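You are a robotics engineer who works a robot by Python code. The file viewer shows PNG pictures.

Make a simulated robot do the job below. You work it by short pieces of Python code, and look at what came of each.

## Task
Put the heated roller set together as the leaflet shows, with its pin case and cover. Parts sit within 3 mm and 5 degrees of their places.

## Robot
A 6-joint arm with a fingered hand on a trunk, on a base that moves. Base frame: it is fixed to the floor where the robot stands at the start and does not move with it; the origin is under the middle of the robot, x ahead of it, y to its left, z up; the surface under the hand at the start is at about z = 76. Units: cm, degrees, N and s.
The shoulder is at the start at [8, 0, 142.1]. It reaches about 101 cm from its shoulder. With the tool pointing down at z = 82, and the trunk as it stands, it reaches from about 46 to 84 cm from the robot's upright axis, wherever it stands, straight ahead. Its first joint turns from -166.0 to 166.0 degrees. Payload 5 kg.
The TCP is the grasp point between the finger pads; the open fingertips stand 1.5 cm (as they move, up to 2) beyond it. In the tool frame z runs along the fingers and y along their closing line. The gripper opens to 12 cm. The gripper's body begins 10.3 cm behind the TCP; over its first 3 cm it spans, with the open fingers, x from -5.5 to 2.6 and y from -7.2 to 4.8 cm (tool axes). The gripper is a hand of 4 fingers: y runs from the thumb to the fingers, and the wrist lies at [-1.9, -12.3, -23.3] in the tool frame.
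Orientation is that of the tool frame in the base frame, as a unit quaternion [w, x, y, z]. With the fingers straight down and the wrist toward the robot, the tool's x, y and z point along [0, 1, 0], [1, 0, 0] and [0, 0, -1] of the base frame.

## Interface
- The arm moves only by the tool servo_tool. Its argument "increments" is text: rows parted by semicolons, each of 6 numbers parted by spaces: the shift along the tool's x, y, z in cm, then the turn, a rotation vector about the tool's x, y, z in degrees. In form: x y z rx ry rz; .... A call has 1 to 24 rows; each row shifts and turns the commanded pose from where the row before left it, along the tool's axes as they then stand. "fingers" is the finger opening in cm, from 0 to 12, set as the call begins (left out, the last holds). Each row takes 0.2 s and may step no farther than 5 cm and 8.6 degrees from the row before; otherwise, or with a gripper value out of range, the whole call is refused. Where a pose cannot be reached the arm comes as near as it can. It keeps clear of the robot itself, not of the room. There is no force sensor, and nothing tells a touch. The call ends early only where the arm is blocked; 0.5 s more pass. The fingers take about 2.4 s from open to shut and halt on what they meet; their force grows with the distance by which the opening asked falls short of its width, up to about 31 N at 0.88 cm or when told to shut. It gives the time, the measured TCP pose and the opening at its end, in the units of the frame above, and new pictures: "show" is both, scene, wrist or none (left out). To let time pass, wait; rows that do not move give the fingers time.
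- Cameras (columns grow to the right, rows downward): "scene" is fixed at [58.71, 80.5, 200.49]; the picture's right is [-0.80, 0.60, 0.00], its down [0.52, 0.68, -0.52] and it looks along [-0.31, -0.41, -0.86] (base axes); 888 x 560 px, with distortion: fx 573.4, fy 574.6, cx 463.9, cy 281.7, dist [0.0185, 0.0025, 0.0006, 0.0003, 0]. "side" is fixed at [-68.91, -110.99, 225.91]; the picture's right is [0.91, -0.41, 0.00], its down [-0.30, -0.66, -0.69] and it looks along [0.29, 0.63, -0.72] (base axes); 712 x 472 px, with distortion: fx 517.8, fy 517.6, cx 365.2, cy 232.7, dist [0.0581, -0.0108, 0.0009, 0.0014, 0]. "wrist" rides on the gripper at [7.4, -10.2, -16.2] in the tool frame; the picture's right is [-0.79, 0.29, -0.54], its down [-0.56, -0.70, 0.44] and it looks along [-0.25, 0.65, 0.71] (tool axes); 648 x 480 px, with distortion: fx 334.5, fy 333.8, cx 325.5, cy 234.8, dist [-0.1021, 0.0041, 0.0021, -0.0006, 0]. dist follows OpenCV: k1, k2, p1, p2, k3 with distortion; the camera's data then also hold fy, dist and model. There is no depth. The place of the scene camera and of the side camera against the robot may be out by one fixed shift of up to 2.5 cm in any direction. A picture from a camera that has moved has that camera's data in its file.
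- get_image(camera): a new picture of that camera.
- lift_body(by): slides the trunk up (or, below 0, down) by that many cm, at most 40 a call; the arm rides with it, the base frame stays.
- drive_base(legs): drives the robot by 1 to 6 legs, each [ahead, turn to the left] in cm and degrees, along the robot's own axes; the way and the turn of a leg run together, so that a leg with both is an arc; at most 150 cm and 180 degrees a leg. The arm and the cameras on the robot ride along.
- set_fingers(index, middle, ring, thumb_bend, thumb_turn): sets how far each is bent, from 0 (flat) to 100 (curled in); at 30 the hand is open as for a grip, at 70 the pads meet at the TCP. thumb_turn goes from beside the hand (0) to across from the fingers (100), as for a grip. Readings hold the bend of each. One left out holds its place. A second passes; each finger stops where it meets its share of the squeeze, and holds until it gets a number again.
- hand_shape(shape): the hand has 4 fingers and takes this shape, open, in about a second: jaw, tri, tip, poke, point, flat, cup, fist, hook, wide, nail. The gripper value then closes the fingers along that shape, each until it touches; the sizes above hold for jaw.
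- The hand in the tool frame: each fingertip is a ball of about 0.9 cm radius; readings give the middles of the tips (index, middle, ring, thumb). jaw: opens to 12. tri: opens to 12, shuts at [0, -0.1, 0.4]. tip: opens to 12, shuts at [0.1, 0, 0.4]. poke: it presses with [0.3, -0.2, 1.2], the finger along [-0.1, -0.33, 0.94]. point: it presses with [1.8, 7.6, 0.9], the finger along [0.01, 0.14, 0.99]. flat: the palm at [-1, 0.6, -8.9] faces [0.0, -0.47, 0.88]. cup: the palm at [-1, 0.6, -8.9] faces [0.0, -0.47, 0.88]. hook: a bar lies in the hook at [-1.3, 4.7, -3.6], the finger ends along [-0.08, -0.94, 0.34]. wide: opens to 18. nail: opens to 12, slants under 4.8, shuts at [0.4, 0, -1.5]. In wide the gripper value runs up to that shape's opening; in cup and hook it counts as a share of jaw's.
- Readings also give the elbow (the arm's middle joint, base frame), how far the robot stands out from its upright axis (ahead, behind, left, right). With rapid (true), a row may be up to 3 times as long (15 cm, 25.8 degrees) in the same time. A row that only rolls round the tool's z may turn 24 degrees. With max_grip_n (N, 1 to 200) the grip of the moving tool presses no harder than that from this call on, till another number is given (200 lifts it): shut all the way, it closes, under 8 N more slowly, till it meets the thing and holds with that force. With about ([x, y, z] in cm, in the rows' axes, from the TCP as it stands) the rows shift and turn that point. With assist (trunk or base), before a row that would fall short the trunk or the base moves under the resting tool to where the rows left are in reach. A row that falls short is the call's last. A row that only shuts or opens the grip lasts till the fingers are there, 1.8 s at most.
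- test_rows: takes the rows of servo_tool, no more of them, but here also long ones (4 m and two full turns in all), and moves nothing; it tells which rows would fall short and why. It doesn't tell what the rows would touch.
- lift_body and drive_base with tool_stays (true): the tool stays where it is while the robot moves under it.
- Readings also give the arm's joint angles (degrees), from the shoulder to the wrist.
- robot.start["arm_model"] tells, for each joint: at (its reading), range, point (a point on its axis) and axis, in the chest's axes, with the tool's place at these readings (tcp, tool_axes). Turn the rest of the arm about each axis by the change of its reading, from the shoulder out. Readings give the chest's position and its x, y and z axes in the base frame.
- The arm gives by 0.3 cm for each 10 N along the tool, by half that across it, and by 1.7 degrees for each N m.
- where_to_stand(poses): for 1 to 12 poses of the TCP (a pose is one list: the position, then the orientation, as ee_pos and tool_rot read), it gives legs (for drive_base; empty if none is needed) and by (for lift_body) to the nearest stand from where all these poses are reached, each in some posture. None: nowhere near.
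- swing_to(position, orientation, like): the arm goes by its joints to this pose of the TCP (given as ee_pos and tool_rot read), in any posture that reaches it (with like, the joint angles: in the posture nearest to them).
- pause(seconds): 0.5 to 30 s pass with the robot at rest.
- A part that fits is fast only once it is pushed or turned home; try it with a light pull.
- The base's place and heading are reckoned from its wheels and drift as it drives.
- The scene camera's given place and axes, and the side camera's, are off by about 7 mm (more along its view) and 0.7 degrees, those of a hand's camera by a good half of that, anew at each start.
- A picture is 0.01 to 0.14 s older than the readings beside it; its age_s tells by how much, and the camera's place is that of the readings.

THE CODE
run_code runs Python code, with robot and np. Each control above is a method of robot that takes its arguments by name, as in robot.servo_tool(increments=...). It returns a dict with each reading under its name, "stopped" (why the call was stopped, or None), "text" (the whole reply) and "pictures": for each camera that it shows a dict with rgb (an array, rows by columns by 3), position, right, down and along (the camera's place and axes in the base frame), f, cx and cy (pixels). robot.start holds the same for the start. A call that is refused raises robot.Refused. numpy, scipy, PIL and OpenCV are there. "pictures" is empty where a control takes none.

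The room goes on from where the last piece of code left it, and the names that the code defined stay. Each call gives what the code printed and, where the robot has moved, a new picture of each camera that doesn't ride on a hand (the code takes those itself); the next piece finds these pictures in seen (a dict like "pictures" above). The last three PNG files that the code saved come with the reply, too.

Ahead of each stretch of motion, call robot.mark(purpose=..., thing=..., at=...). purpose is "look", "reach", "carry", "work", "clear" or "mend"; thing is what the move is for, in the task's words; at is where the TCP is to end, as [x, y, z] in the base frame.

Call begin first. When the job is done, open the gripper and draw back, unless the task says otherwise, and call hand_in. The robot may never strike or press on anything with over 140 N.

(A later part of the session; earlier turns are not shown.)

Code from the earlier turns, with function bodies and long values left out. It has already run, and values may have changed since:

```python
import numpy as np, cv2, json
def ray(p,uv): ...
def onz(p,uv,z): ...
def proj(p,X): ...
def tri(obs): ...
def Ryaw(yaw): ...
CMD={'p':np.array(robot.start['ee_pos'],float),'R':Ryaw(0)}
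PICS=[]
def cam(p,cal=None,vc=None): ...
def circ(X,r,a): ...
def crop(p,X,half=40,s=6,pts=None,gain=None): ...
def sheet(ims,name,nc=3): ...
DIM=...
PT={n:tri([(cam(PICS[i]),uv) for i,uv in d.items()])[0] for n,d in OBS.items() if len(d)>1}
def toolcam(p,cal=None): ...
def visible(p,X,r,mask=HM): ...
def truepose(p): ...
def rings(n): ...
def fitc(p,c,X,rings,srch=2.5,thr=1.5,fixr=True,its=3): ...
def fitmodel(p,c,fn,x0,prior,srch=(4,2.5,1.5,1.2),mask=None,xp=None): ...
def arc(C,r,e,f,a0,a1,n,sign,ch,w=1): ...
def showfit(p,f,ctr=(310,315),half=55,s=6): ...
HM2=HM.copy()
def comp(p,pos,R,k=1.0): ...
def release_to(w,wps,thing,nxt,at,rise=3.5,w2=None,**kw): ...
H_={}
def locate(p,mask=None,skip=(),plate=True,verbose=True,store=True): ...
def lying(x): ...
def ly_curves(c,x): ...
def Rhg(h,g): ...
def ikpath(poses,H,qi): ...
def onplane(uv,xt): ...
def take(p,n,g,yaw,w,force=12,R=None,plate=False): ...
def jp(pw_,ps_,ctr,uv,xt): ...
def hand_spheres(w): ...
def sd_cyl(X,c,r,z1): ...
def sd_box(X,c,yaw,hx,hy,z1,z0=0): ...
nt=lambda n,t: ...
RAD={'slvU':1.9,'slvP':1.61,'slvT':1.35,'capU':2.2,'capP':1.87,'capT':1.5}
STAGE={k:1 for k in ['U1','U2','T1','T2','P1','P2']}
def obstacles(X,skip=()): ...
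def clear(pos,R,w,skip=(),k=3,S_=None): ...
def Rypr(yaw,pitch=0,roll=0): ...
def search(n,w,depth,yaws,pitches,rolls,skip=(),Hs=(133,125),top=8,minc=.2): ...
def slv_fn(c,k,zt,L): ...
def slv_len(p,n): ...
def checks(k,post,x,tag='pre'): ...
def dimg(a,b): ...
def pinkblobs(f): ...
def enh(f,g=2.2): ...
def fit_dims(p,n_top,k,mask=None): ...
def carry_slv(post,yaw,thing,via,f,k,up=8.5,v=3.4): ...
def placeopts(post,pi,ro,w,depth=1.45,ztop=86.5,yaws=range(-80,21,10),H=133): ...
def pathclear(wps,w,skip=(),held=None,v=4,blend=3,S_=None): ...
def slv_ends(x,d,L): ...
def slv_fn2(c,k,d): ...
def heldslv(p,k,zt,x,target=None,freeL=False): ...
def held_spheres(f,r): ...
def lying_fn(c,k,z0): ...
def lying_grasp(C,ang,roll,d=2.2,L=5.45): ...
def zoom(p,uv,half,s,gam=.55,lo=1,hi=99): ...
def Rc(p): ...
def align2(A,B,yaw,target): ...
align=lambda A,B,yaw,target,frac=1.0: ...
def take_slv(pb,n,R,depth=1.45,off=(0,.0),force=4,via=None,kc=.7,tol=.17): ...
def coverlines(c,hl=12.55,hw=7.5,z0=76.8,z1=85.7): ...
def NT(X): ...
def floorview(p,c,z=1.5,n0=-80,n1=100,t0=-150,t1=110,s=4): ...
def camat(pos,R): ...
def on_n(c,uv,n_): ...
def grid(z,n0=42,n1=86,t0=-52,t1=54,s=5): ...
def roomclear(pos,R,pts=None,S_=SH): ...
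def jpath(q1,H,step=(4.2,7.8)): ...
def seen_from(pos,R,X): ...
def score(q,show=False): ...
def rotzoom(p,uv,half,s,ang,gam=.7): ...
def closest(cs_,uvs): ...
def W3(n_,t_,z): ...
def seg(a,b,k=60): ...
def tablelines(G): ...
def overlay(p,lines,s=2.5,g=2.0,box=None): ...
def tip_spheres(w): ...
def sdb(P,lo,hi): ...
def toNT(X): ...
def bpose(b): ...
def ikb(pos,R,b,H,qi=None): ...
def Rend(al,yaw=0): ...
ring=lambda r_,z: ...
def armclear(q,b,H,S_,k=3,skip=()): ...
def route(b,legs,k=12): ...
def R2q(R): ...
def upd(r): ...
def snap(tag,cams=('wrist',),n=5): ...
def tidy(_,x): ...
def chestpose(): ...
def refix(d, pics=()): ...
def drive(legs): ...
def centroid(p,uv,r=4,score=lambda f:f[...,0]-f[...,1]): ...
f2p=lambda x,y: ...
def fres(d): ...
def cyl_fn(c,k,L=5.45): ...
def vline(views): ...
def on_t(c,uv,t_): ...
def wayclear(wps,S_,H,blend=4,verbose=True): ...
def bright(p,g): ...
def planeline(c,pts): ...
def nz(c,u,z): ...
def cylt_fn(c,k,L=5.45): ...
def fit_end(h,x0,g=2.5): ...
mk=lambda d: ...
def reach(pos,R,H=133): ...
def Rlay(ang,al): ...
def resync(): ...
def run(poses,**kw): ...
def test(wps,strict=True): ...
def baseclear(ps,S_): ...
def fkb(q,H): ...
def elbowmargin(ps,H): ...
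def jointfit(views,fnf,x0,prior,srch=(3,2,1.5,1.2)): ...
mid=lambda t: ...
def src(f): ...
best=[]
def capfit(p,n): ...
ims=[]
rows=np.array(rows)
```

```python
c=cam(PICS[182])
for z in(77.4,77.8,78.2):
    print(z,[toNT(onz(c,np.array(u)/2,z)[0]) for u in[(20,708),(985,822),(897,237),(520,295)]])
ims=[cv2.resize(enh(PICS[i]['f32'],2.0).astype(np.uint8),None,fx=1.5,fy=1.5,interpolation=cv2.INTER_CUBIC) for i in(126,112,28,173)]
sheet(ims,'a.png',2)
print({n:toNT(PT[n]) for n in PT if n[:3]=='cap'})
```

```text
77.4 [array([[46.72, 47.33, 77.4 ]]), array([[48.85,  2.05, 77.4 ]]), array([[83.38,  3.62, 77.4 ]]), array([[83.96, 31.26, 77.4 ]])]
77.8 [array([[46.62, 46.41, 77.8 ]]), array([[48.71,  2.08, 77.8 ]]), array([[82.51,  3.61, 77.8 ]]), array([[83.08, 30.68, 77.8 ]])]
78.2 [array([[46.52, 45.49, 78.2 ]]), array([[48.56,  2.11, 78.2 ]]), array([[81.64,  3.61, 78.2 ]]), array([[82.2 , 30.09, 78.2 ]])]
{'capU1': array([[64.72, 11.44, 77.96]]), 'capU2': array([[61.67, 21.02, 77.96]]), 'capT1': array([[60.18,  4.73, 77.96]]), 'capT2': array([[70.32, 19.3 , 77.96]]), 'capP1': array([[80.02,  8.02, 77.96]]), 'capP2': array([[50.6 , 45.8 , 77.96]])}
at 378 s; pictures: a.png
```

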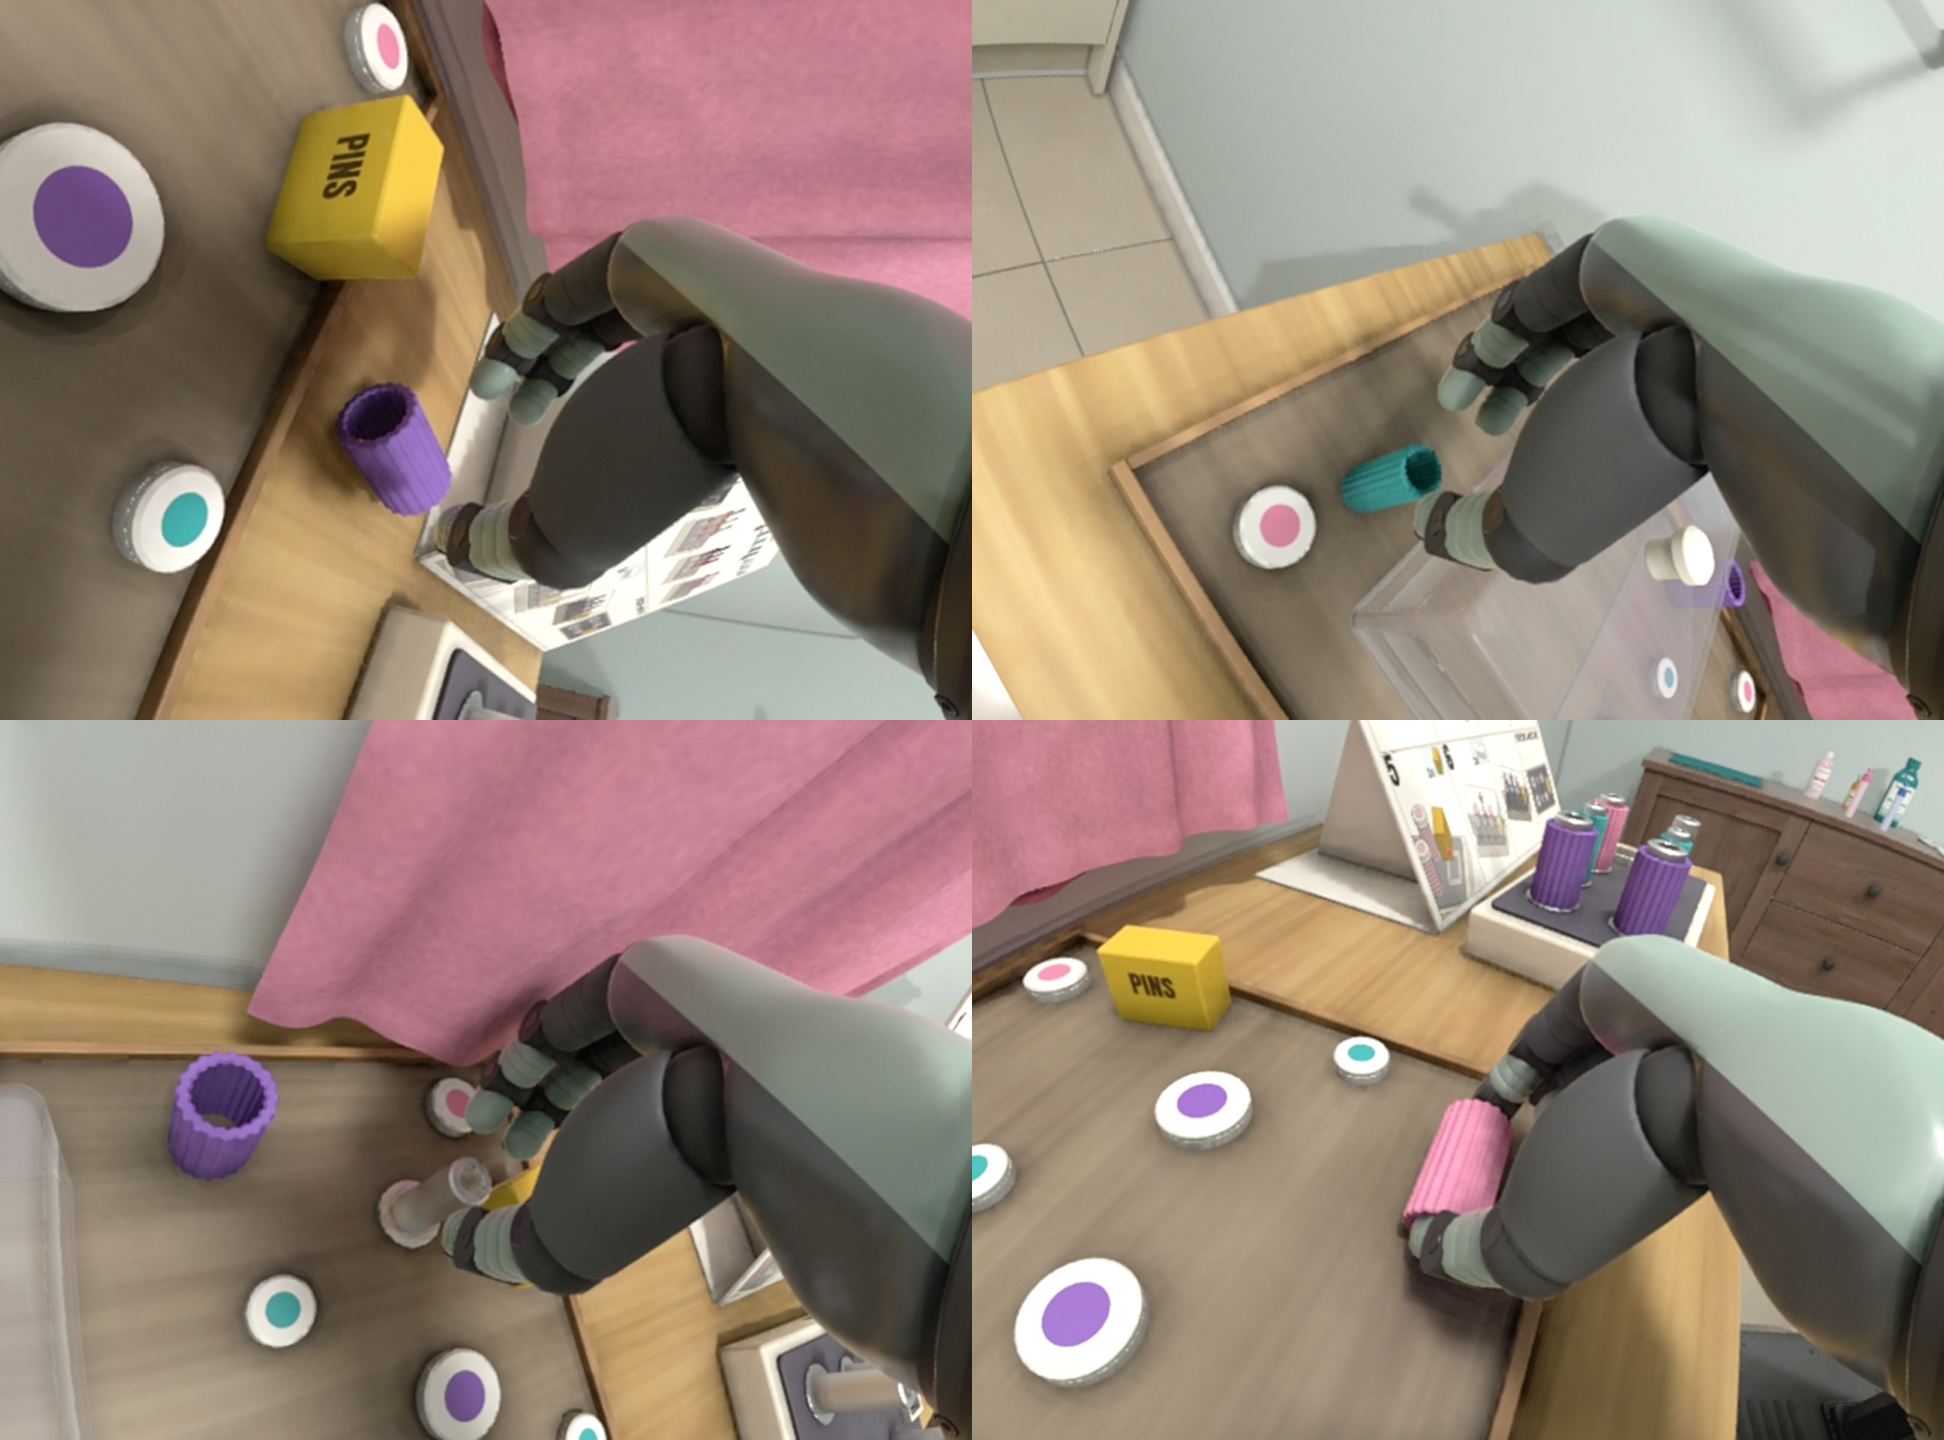

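```python
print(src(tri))
def trib(obs):
    A=np.zeros((3,3));b=np.zeros(3)
    for i,u in obs:
        c=cam(PICS[i]);d=ray(c,np.array(u,float))[0];d/=np.linalg.norm(d);M=np.eye(3)-np.outer(d,d);A+=M;b+=M@c['position']
    X=np.linalg.solve(A,b);return X,[np.round(proj(cam(PICS[i]),X)[0]-u,1) for i,u in obs]
c=cam(PICS[112])
for z in(77.4,77.8): print(toNT(onz(c,np.array([1130-972,468])/1.5,z)[0]),toNT(onz(c,np.array([1490-972,272])/1.5,z)[0]),toNT(onz(c,np.array([1283-972,718])/1.5,z)[0]))
def seg(a,b,n=30): return np.array(a)+np.linspace(0,1,n)[:,None]*(np.array(b)-np.array(a))
def trayfn(x,c=None):
    cx,cy,yaw,hx,hy,zt,wr=x;a=np.radians(yaw);ex=np.array([np.cos(a),np.sin(a),0]);ey=np.array([-np.sin(a),np.cos(a),0]);C=np.array([cx,cy,zt]);o=[]
    for d_,sg in((0,1),(wr,0)):
        for u,hu,v,hv in((ex,hx,ey,hy),(-ex,hx,ey,hy),(ey,hy,ex,hx),(-ey,hy,ex,hx)):
            X=seg(C+u*(hu+d_)-v*(hv-.5),C+u*(hu+d_)+v*(hv-.5),120);o.append((X,X+.1*u,0,'rgb',1))
    return o
c0=nt(64.6,26.3);x0=np.r_[c0[:2],-16.9,16.9,23.5,77.7,.6]
ims=[]
for i in(126,112,182,173):
    ims.append(overlay(PICS[i],[cv[0] for cv in trayfn(x0)],1.5,2.0))
sheet(ims,'a.png',2)
```

```text
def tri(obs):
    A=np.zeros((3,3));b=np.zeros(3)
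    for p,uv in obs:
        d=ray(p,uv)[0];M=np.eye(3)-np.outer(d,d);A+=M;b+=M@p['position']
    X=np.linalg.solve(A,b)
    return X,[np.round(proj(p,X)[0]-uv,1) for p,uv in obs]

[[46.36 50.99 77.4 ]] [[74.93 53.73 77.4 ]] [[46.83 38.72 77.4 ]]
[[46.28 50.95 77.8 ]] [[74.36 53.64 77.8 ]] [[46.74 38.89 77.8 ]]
at 378 s; pictures: a.png
```

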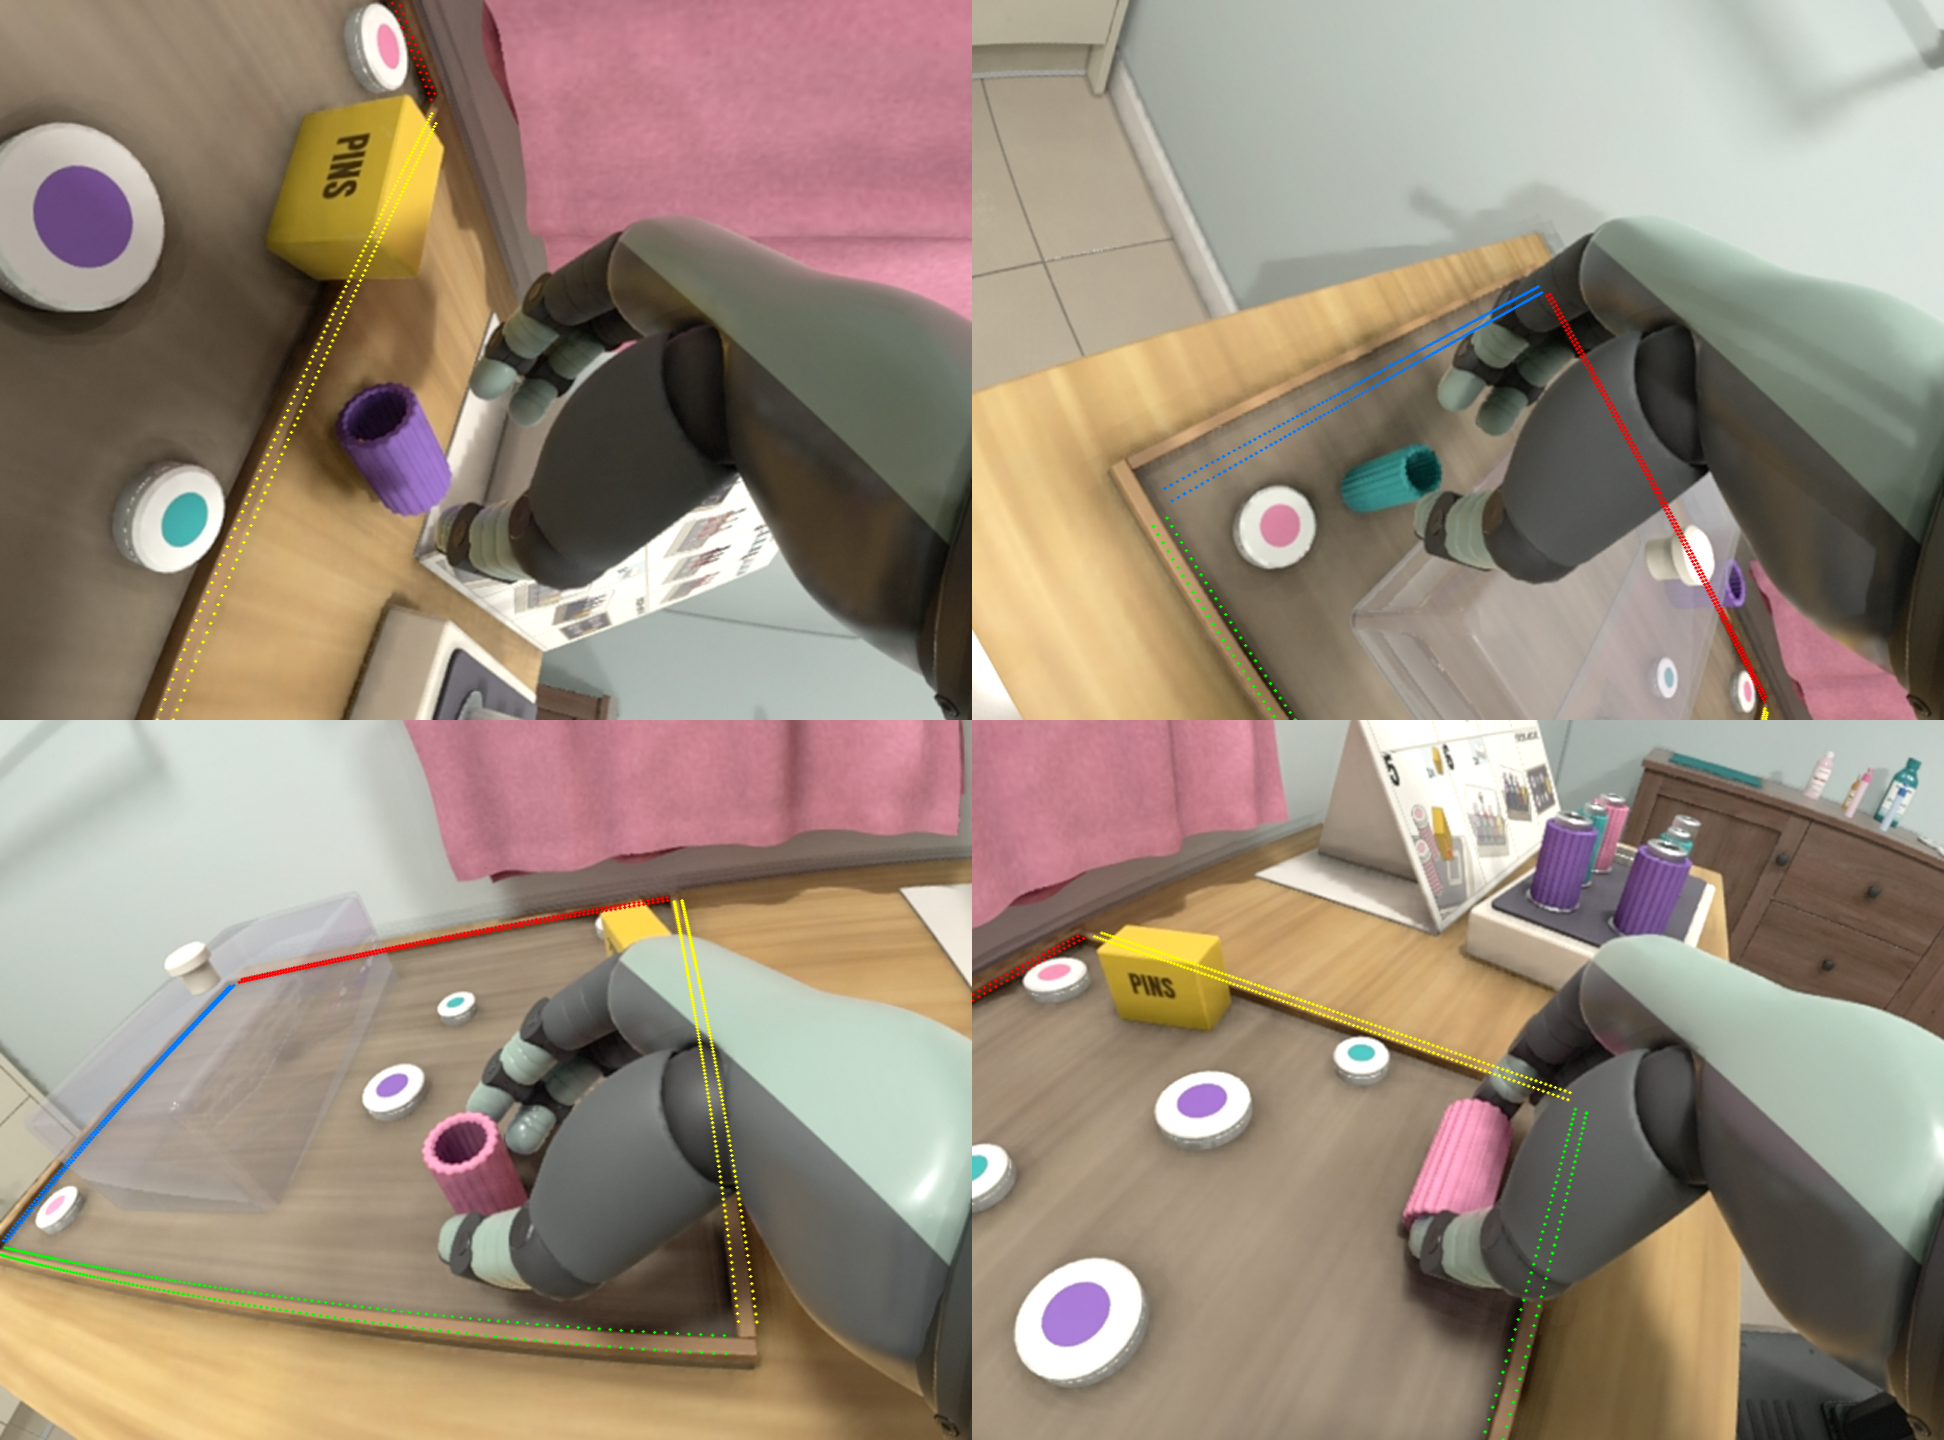

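```python
TRAY=dict(c=nt(64.45,27.15)[:2],yaw=-16.8,hx=17.15,hy=24.35,z=77.72)
_obst0=obstacles
def obstacles(X,skip=()):
    o=_obst0(X,skip);a=np.radians(TRAY['yaw']);d=X[:,:2]-TRAY['c'];u=np.abs(d@[np.cos(a),np.sin(a)]);v=np.abs(d@[-np.sin(a),np.cos(a)])
    m=np.maximum(u-TRAY['hx'],v-TRAY['hy']);h=np.maximum(np.abs(m-.3)-.3,0);o['rim']=np.hypot(h,np.maximum(X[:,2]-TRAY['z'],0))
    return o
RAD.update(capU=2.1,capP=1.78,capT=1.46)
WG={'U':3.96,'P':3.29,'T':2.62};WCC={'U':3.5,'P':2.85,'T':2.2}
def capopts(n,w,yaws):
    for yaw in yaws:
        R=Ryaw(yaw);pos=np.r_[PT[n][:2],78.3]-R@[0,.1,0];print('  ',n,yaw,clear(pos,R,w,[n],3),reach(pos,R,132.8))
capopts('capU1',4.9,(-40,-30,-20,-10));capopts('capU2',4.9,(-40,-30,-20,-10,0));capopts('capT1',3.5,(-30,-20,-10,0,10));capopts('capT2',3.5,(-30,-20,-10));capopts('capP2',4.1,(-40,-20,0,10,20,30,40))
def capplace(post,k,yaws,w=None):
    for yaw in yaws:
        R=Ryaw(yaw);pos=np.r_[PT[post][:2],87.85]-R@[0,.1,0];print('  ',post,yaw,clear(pos,R,w or WG[k]+.6,[post],2),reach(pos,R,132.8),reach(pos+[0,0,3],R,132.8))
capplace('postU2','U',range(-70,1,10))
```

```text
capU1 -40 [(0.85, 'box'), (5.08, 'capT1'), (5.14, 'rim')] el93 w-77
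   capU1 -30 [(1.26, 'box'), (5.09, 'capT1'), (5.28, 'capT2')] el95 w-74
   capU1 -20 [(1.12, 'box'), (4.47, 'capT1'), (4.62, 'capT2')] el95 w-72
   capU1 -10 [(1.34, 'box'), (3.83, 'capT1'), (3.98, 'capT2')] el95 w-72
   capU2 -40 [(1.4, 'cover'), (2.23, 'capT2'), (4.16, 'capU1')] el92 w-81
   capU2 -30 [(2.11, 'cover'), (2.41, 'capT2'), (4.73, 'capU1')] el95 w-77
   capU2 -20 [(2.21, 'capT2'), (2.81, 'cover'), (4.99, 'capU1')] el96 w-74
   capU2 -10 [(2.16, 'cover'), (2.26, 'capT2'), (5.37, 'capU1')] el97 w-72
   capU2 0 [(1.38, 'cover'), (2.54, 'capT2'), (5.72, 'capU1')] el96 w-72
   capT1 -30 [(-0.38, 'rim'), (3.16, 'box'), (3.32, 'capU1')] el105 w-75
   capT1 -20 [(0.03, 'rim'), (2.82, 'capU1'), (3.05, 'box')] el105 w-74
   capT1 -10 [(0.48, 'rim'), (2.35, 'capU1'), (3.22, 'box')] el104 w-74
   capT1 0 [(0.5, 'rim'), (1.99, 'capU1'), (3.11, 'box')] el102 w-76
   capT1 10 [(0.06, 'rim'), (1.73, 'capU1'), (3.07, 'box')] el99 w-79
   capT2 -30 [(2.67, 'capU2'), (4.6, 'cover'), (4.99, 'towel')] el79 w-71
   capT2 -20 [(2.76, 'capU2'), (5.11, 'towel'), (5.29, 'cover')] el80 w-68
   capT2 -10 [(3.0, 'capU2'), (4.67, 'cover'), (4.78, 'capU1')] el80 w-67
   capP2 -40 [(0.04, 'cover'), (0.53, 'rim'), (10.71, 'knob')] el74 w-91
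   capP2 -20 [(0.29, 'rim'), (0.68, 'cover'), (10.65, 'knob')] el83 w-82
   capP2 0 [(0.41, 'rim'), (1.43, 'cover'), (10.36, 'knob')] el88 w-74
   capP2 10 [(0.61, 'rim'), (1.51, 'cover'), (10.44, 'knob')] el89 w-71
   capP2 20 [(0.88, 'rim'), (1.67, 'cover'), (10.68, 'knob')] el89 w-70
   capP2 30 [(1.12, 'rim'), (1.93, 'cover'), (11.04, 'knob')] el88 w-70
   capP2 40 [(0.93, 'rim'), (1.81, 'cover'), (11.11, 'knob')] el87 w-71
   postU2 -70 [(1.24, 'postT2'), (2.37, 'postU1')] el116 w-95 el118 w-100
   postU2 -60 [(1.7, 'postT2'), (1.88, 'postU1')] el117 w-93 el120 w-98
   postU2 -50 [(1.47, 'postU1'), (2.22, 'postT2')] el118 w-91 el120 w-96
   postU2 -40 [(1.18, 'postU1'), (2.77, 'postT2')] el117 w-90 el120 w-95
   postU2 -30 [(1.03, 'postU1'), (3.32, 'postT2')] el116 w-91 el119 w-96
   postU2 -20 [(1.04, 'postU1'), (3.87, 'postT2')] el114 w-93 el117 w-97
   postU2 -10 [(1.22, 'postU1'), (3.82, 'postT2')] el112 w-95 el114 w-100
   postU2 0 [(1.53, 'postU1'), (3.28, 'postT2')] el109 w-98 el111 w-102
at 378 s; pictures: none, as the robot has not moved
```

```python
def cap_above(n,yaw,z=79.9): 
    R=Ryaw(yaw);return np.r_[PT[n][:2],z+.28]-R@[0,.1,0],R
pos,R=cap_above('capU1',-22)
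wps=[(np.r_[44,-32,92.5],-50),(np.r_[58,-15.5,89],-28),(pos+[0,0,3],R),(pos,R)]
full=[(CMD['p']+[0,0,5],CMD['R'])]+wps
pathclear(full,3.7,['postP1']);pathclear(full,4.9,['postP1','capU1']);test(full)
q=release_to(3.7,wps,'pink sleeve','purple cap',np.r_[PT['capU1'][:2],78.3],rise=5,v=4,blend=3.5,w2=4.9)
pb=snap('above capU1');locate(pb,plate=False)
sheet([crop(q,(290,330),110,4),crop(pb,(290,330),110,4)],'a.png',2)
```

```text
[((1.0, 0.97), 'capU1'), ((1.39, 0.0), 'postP2'), ((2.23, 0.0), 'postT1'), ((2.44, 0.97), 'box'), ((3.41, 0.37), 'postU2')]
[((1.1, 0.0), 'postP2'), ((2.18, 0.0), 'postT1'), ((2.22, 0.97), 'box'), ((3.4, 0.37), 'postU2'), ((3.44, 0.2), 'postT2')]
open 3.55 379.1
t 382.8 pos [64.63, -10.84, 79.73] err [-0.1  -0.06 -0.45] rot err [-0.35  0.31 -0.08] w 4.61 H 132.8 stop None q [8.9, 13.8, 0.0, 97.9, -7.9, -75.7, 11.7]
view 190 vc [ 0.06  0.07  0.    0.01 -0.   -0.  ] sd [0.02 0.01 0.03] plate n 0 rms 0.00 capU2[ 0. -0.] capT2[-0. -0.]
  true-cmd [-0.17  0.11 -0.37] [-0.22  0.38 -0.13]
at 383 s; pictures: scene, side, a.png
```

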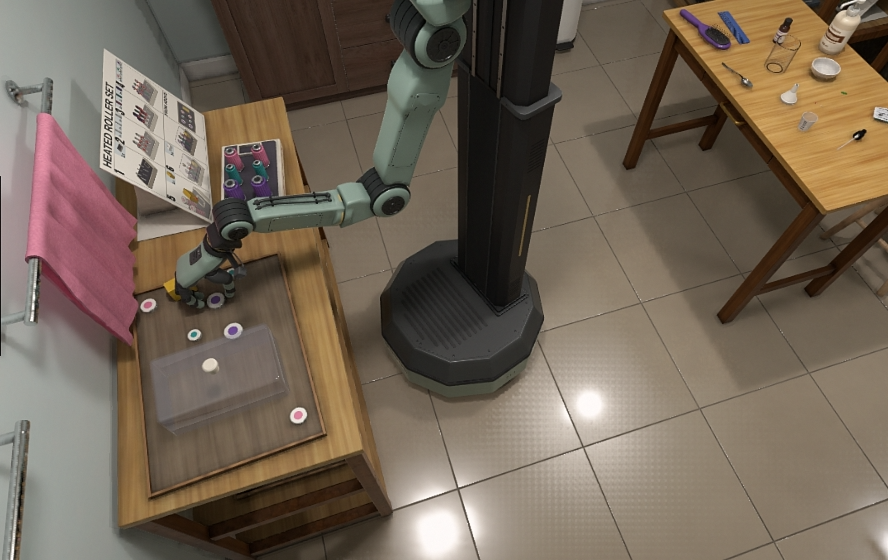

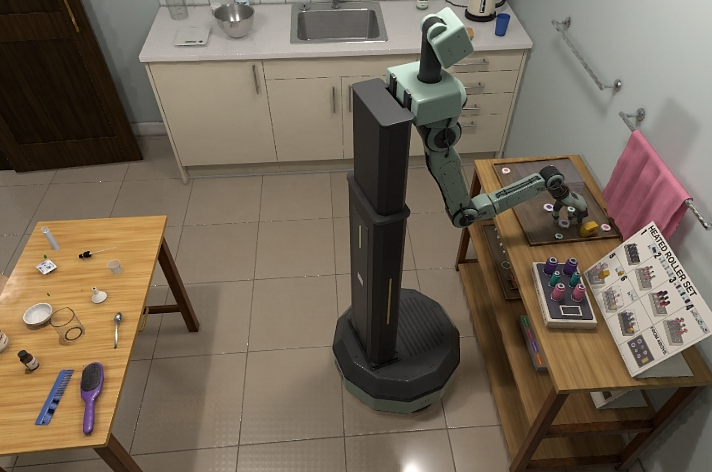

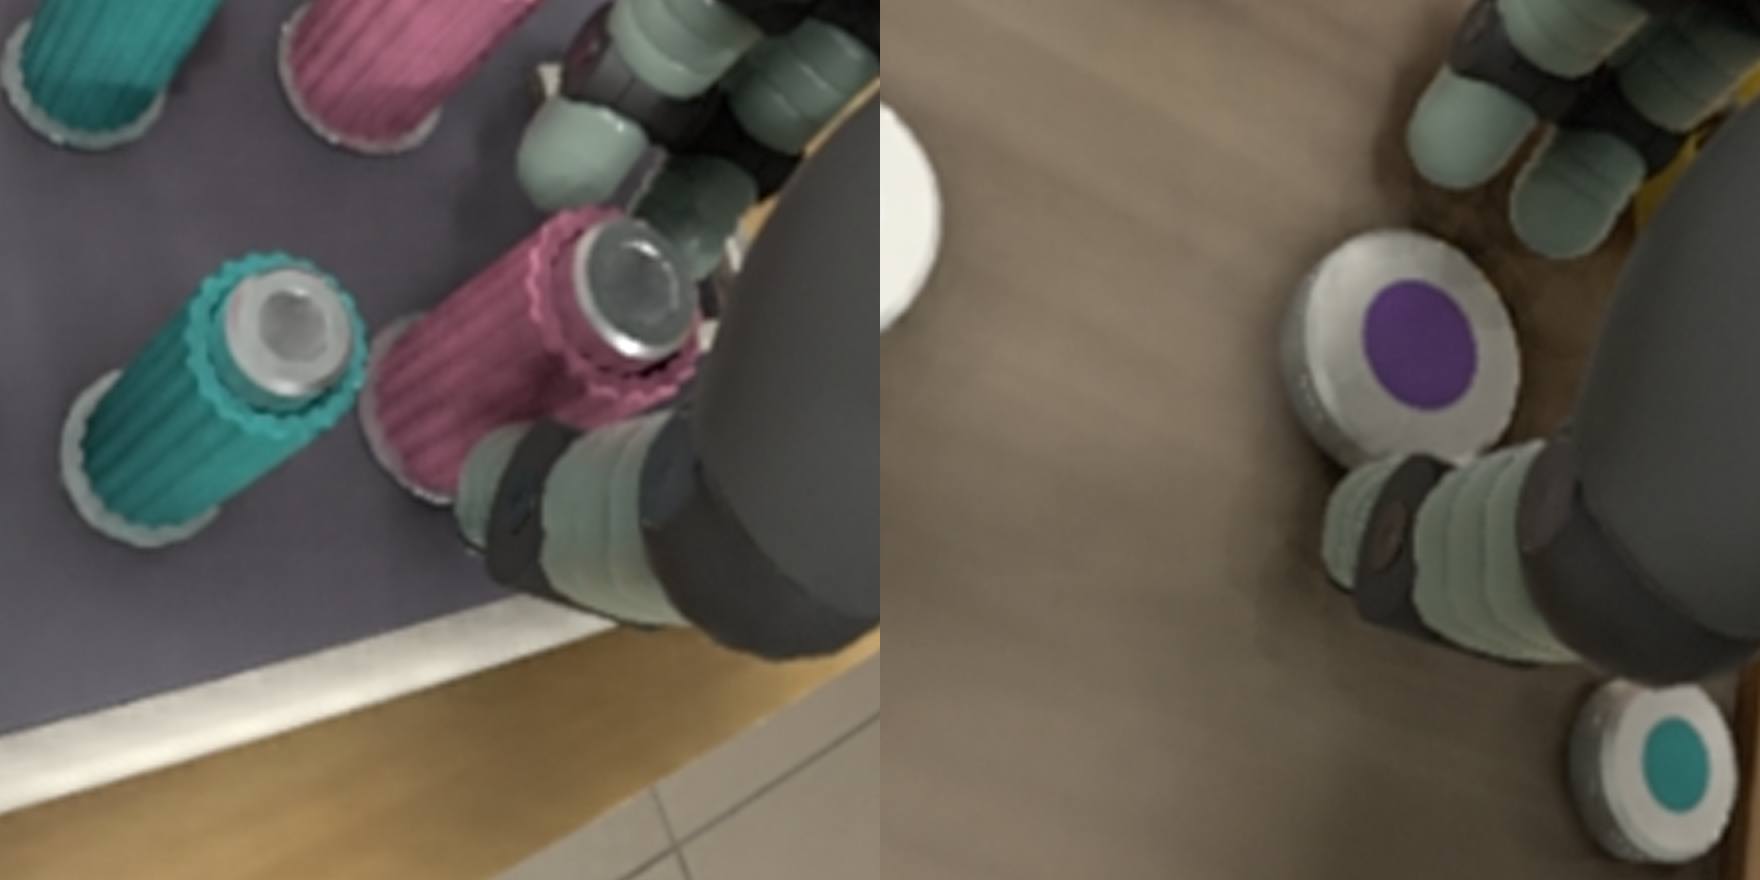

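```python
CAP={'U':[1.11,2.09,.16],'P':[.92,1.77,.16],'T':[.735,1.45,.16]}
def cap_axes(x):
    u=np.r_[x[3:5],1.];u/=np.linalg.norm(u);e=np.cross([0,1.,0],u);e/=np.linalg.norm(e);return np.array(x[:3]),u,e,np.cross(u,e)
def capcurves(x,dim):
    A,u,e,f=cap_axes(x)
    return [arc(A,dim[0],e,f,0,355,72,1,'min'),arc(A+dim[2]*u,dim[1],e,f,0,357,120,-1,'L',.45)]
def handmask(p,grow=.25):
    c=toolcam(p);t=p['tips'];m=np.zeros((480,648),np.uint8)
    def ball(X,r):
        uv=proj(c,X)[0];cv2.circle(m,tuple(int(round(z)) for z in uv),int(round((r+grow)*340/((X-c['position'])@c['along']))),1,-1)
    for s_ in np.linspace(0,1,8): ball(t[3]+s_*np.array([0,-1.2,-2.5]),1.0)
    for s_ in np.linspace(0,1,8): ball(t[3]+np.array([0,-1.2,-2.5])*(1-s_)+s_*(np.array([0,-4.7,-6.2])-t[3]),1.05+.5*s_)
    return m
def cap_on_tray(p,n,free=True):
    # cap lying level at a known height: fit its place, and its apparent radii
    k=n[3];c=toolcam(p);a,Rr=truepose(p);u=Rr.T@[0,0,-1.];tl=u[:2]/u[2]
    f0=fitc(p,cam(p),PT[n],rings(n),srch=6,its=4);X0=f0['X']
    xx=lambda y:np.r_[Rr.T@(np.r_[y[:2],77.96]-a),tl]
    f=fitmodel(p,c,lambda y:capcurves(xx(y),y[2:]),np.r_[X0[:2],CAP[k]],np.array([1,1,.3,.3,.3]),srch=(2.5,1.5,1.2),mask=handmask(p))
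    y=f['x'];print(n,'moved',y[:2]-PT[n][:2],'dims',y[2:],'rms %.2f'%f['rms'],f['n'],'in tool',xx(y))
    f['dim']=y[2:];f['w']=np.r_[y[:2],77.96];f['xt']=xx(y);return f
def heldcap(p,k,x,target=None,dim=None):
    c=toolcam(p);dim=H_['dim'] if dim is None else dim
    f=fitmodel(p,c,lambda y:capcurves(y,dim),x,np.array([1,1,1,.3,.3]),mask=handmask(p))
    A,u,e,g=cap_axes(f['x']);f['A'],f['B']=A,A+1.04*u;a,Rr=truepose(p);f['wA'],f['wB']=a+Rr@A,a+Rr@f['B'];f['tilt']=np.degrees(np.arccos(-(Rr@u)[2]))
    print('cap in tool',f['x'][:3],'lean',np.degrees(f['x'][3:5]),'rms %.2f'%f['rms'],f['n'],'world tilt %.1f'%f['tilt'],'bottom',f['wB']-(np.r_[target[:2],0] if target is not None else 0))
    return f
f0=cap_on_tray(pb,'capU1');f1=heldcap(pb,'U',f0['xt'],dim=CAP['U'])
m=handmask(pb);q_=dict(pb);q_['f32']=pb['f32']*(1-.3*m[...,None])
sheet([showfit(q_,f0,(315,315),55,8),showfit(pb,f1,(315,315),55,8)],'a.png',2)
for n in('capT1','capU2','capT2'):
    f_=fitc(pb,cam(pb),PT[n],rings(n),srch=4,its=4,fixr=False);print(n,f_['X']-PT[n],f_['r'],f_['rms'],f_['n'])
print(pb['tips'])
```

```text
capU1 moved [ 0.01 -0.  ] dims [1.12 2.1  0.15] rms 0.06 [72, 90] in tool [-0.03  0.31  1.85  0.01  0.  ]
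cap in tool [0.03 0.22 1.7 ] lean [0.03 0.08] rms 0.07 [72, 90] world tilt 0.4 bottom [ 64.77 -10.73  77.07]
capT1 [0.01 0.   0.  ] [0.73] 0.04706567340018136 48
capU2 [-0. -0.  0.] [1.13] 0.05309888944666312 48
capT2 [ 0. -0.  0.] [0.73] 0.06621767393323172 48
[[ 1.24  3.42  0.5 ]
 [-1.07  3.44  0.54]
 [-3.28 -0.8  -6.66]
 [ 0.02 -3.36  0.26]]
at 383 s; pictures: a.png
```

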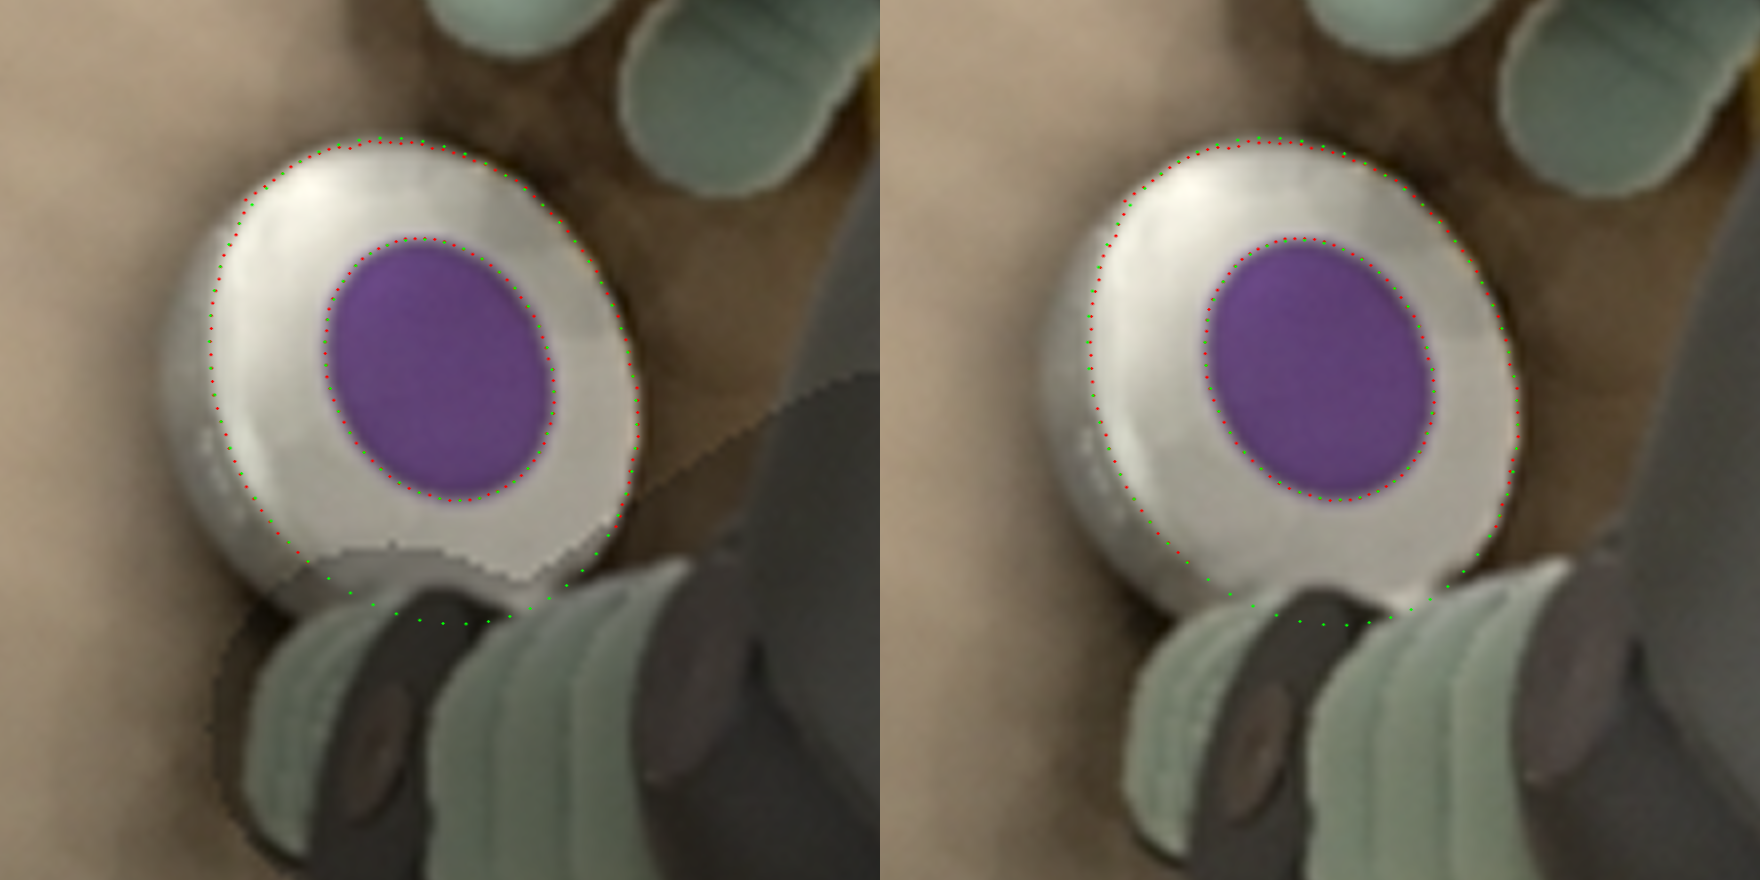

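```python
def cap_down(pb,n,f0,zt=.31,off=(0,.1),yaw=None):
    yaw=np.degrees(np.arctan2(CMD['R'][1,1],CMD['R'][0,1])) if yaw is None else yaw
    R=Ryaw(yaw);PT[n]=f0['w'].copy();pos,R2=comp(pb,f0['w']-R@np.r_[off,zt],R)
    d=pos-CMD['p'];run([(CMD['p']+d*[a,a,b],R2) for a,b in((.7,.25),(1,.62),(1,.88),(1,1))])
    a=snap('at '+n);locate(a,skip=[n],plate=False);H_['dim']=f0['dim'];H_['pre']=a
    return a,heldcap(a,n[3],np.r_[off,zt,0,0],PT[n])
a,fa=cap_down(pb,'capU1',f0);print(a['tips']);cap_on_tray(a,'capU1')
sheet([showfit(a,fa,(315,315),55,8),crop(a,(315,300),110,4)],'a.png',2)
```

```text
t 383.9 pos [64.69, -10.89, 78.4] err [-0.22  0.01 -0.24] rot err [-0.19  0.54 -0.46] w 4.61 H 132.8 stop None q [9.3, 13.5, 0.0, 95.7, -7.4, -73.0, 11.9]
view 191 vc [-0.09  0.11 -0.01  0.    0.04 -0.01] sd [0.01 0.01 0.01] plate n 0 rms 0.00 capU2[ 0. -0.] capT1[0. 0.] capT2[-0.1  0. ]
  true-cmd [-0.09  0.05 -0.27] [-0.11  0.38 -0.33]
cap in tool [0.02 0.01 0.42] lean [-0.25  0.02] rms 0.06 [72, 85] world tilt nan bottom [ 0.   -0.01 76.9 ]
[[ 1.24  3.42  0.5 ]
 [-1.07  3.44  0.54]
 [-3.28 -0.8  -6.66]
 [ 0.02 -3.36  0.26]]
capU1 moved [-0.  0.] dims [1.12 2.1  0.16] rms 0.06 [72, 85] in tool [ 0.03  0.    0.41 -0.    0.  ]
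at 384 s; pictures: scene, side, a.png
```

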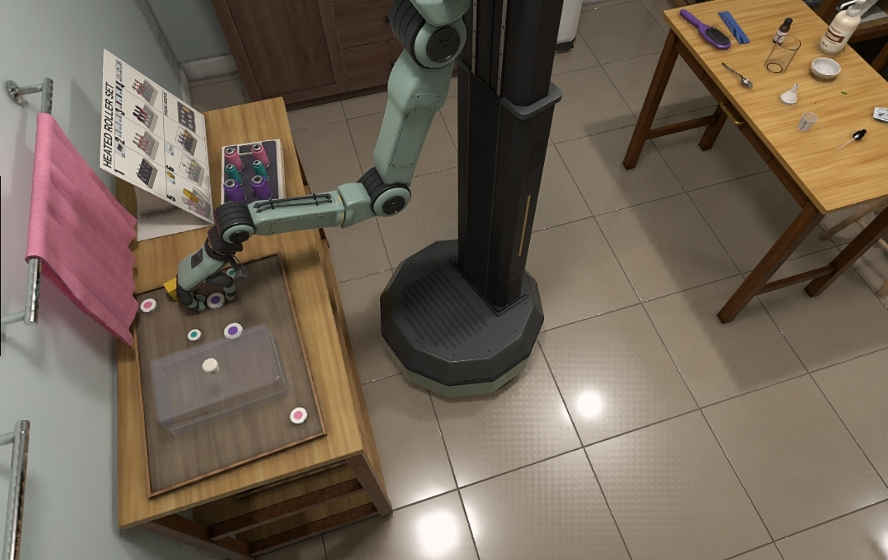

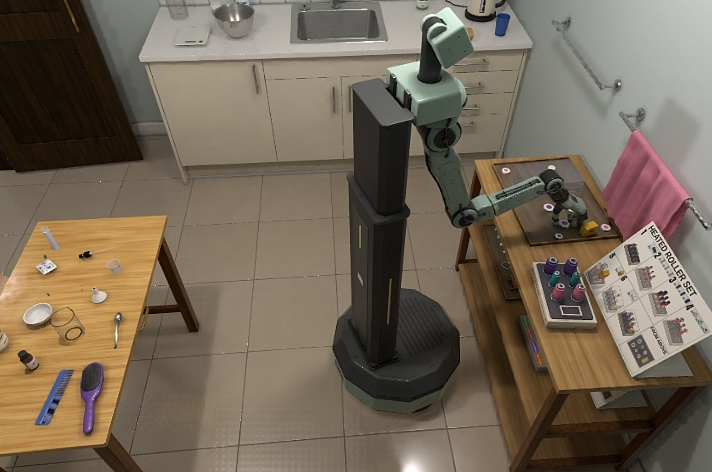

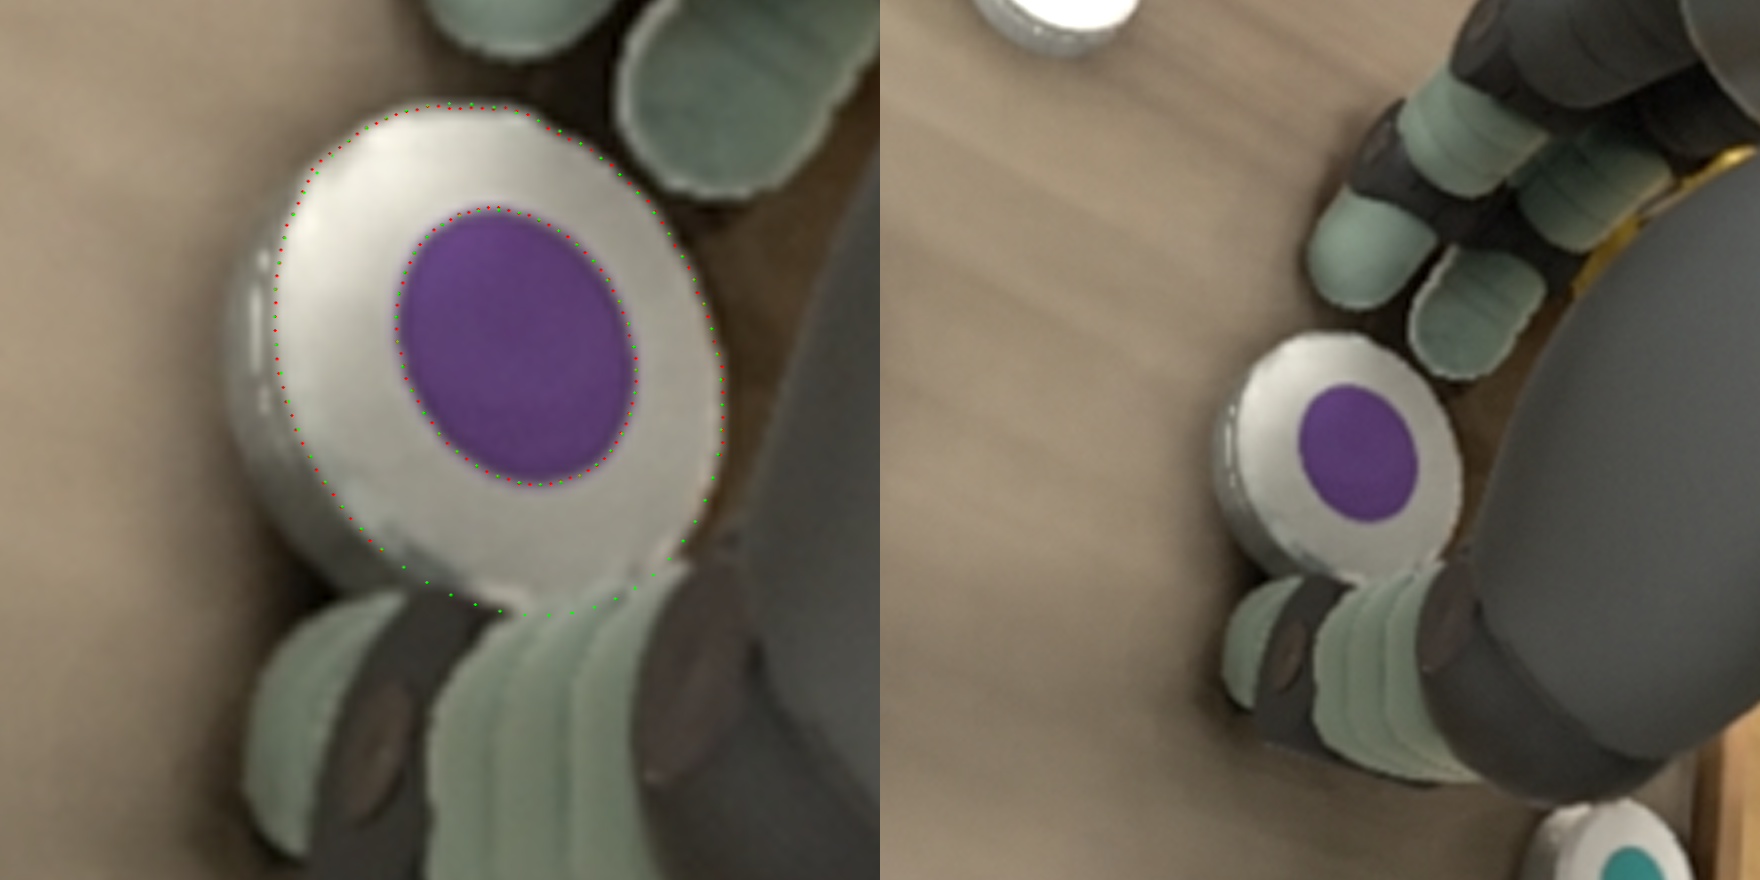

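```python
c_=CMD['p'].copy();run([(c_+CMD['R']@[0,-.06,.16],CMD['R'])])
a2=snap('at capU1 b');locate(a2,skip=['capU1'],plate=False);fa2=heldcap(a2,'U',fa['x'],PT['capU1']);print(a2['tips'])
def tipshift(p,q,box=(295,255,375,290)):
    o=[]
    for (x0,y0,x1,y1) in((318,225,345,248),(345,250,368,268),(318,345,350,372)):
        A=p['f32'][y0:y1,x0:x1].mean(2).astype(np.float32);B=q['f32'][y0-4:y1+4,x0-4:x1+4].mean(2).astype(np.float32)
        A=cv2.resize(A,None,fx=8,fy=8,interpolation=cv2.INTER_CUBIC);B=cv2.resize(B,None,fx=8,fy=8,interpolation=cv2.INTER_CUBIC)
        m=cv2.matchTemplate(B,A,cv2.TM_CCOEFF_NORMED);o.append((np.array(cv2.minMaxLoc(m)[3])-32)/8)
    return o
print(tipshift(pb,a),tipshift(a,a2))
sheet([crop(a,(325,305),75,6),crop(a2,(325,305),75,6)],'a.png',2)
```

```text
t 384.6 pos [64.65, -10.85, 78.36] err [-0.2   0.03 -0.12] rot err [-0.09  0.19 -0.3 ] w 4.86 H 132.8 stop None q [9.2, 13.3, 0.0, 95.7, -7.5, -72.7, 12.0]
view 192 vc [ 0.06  0.07  0.03  0.   -0.04  0.02] sd [0.01 0.01 0.01] plate n 0 rms 0.00 capU2[-0.  0.] capT1[-0. -0.] capT2[ 0. -0.]
  true-cmd [-0.08  0.06 -0.15] [-0.1   0.2  -0.34]
cap in tool [0.   0.06 0.38] lean [-0.47 -0.36] rms 0.05 [72, 87] world tilt nan bottom [-0.01 -0.01 76.9 ]
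[[ 1.24  3.42  0.5 ]
 [-1.15  3.44  0.35]
 [-3.28 -0.8  -6.66]
 [-0.07 -3.38  0.38]]
[array([0.25, 0.  ]), array([0.62, 0.12]), array([ 0.  , -0.12])] [array([ 0.12, -0.12]), array([ 1.  , -0.62]), array([0., 0.])]
at 385 s; pictures: scene, side, a.png
```

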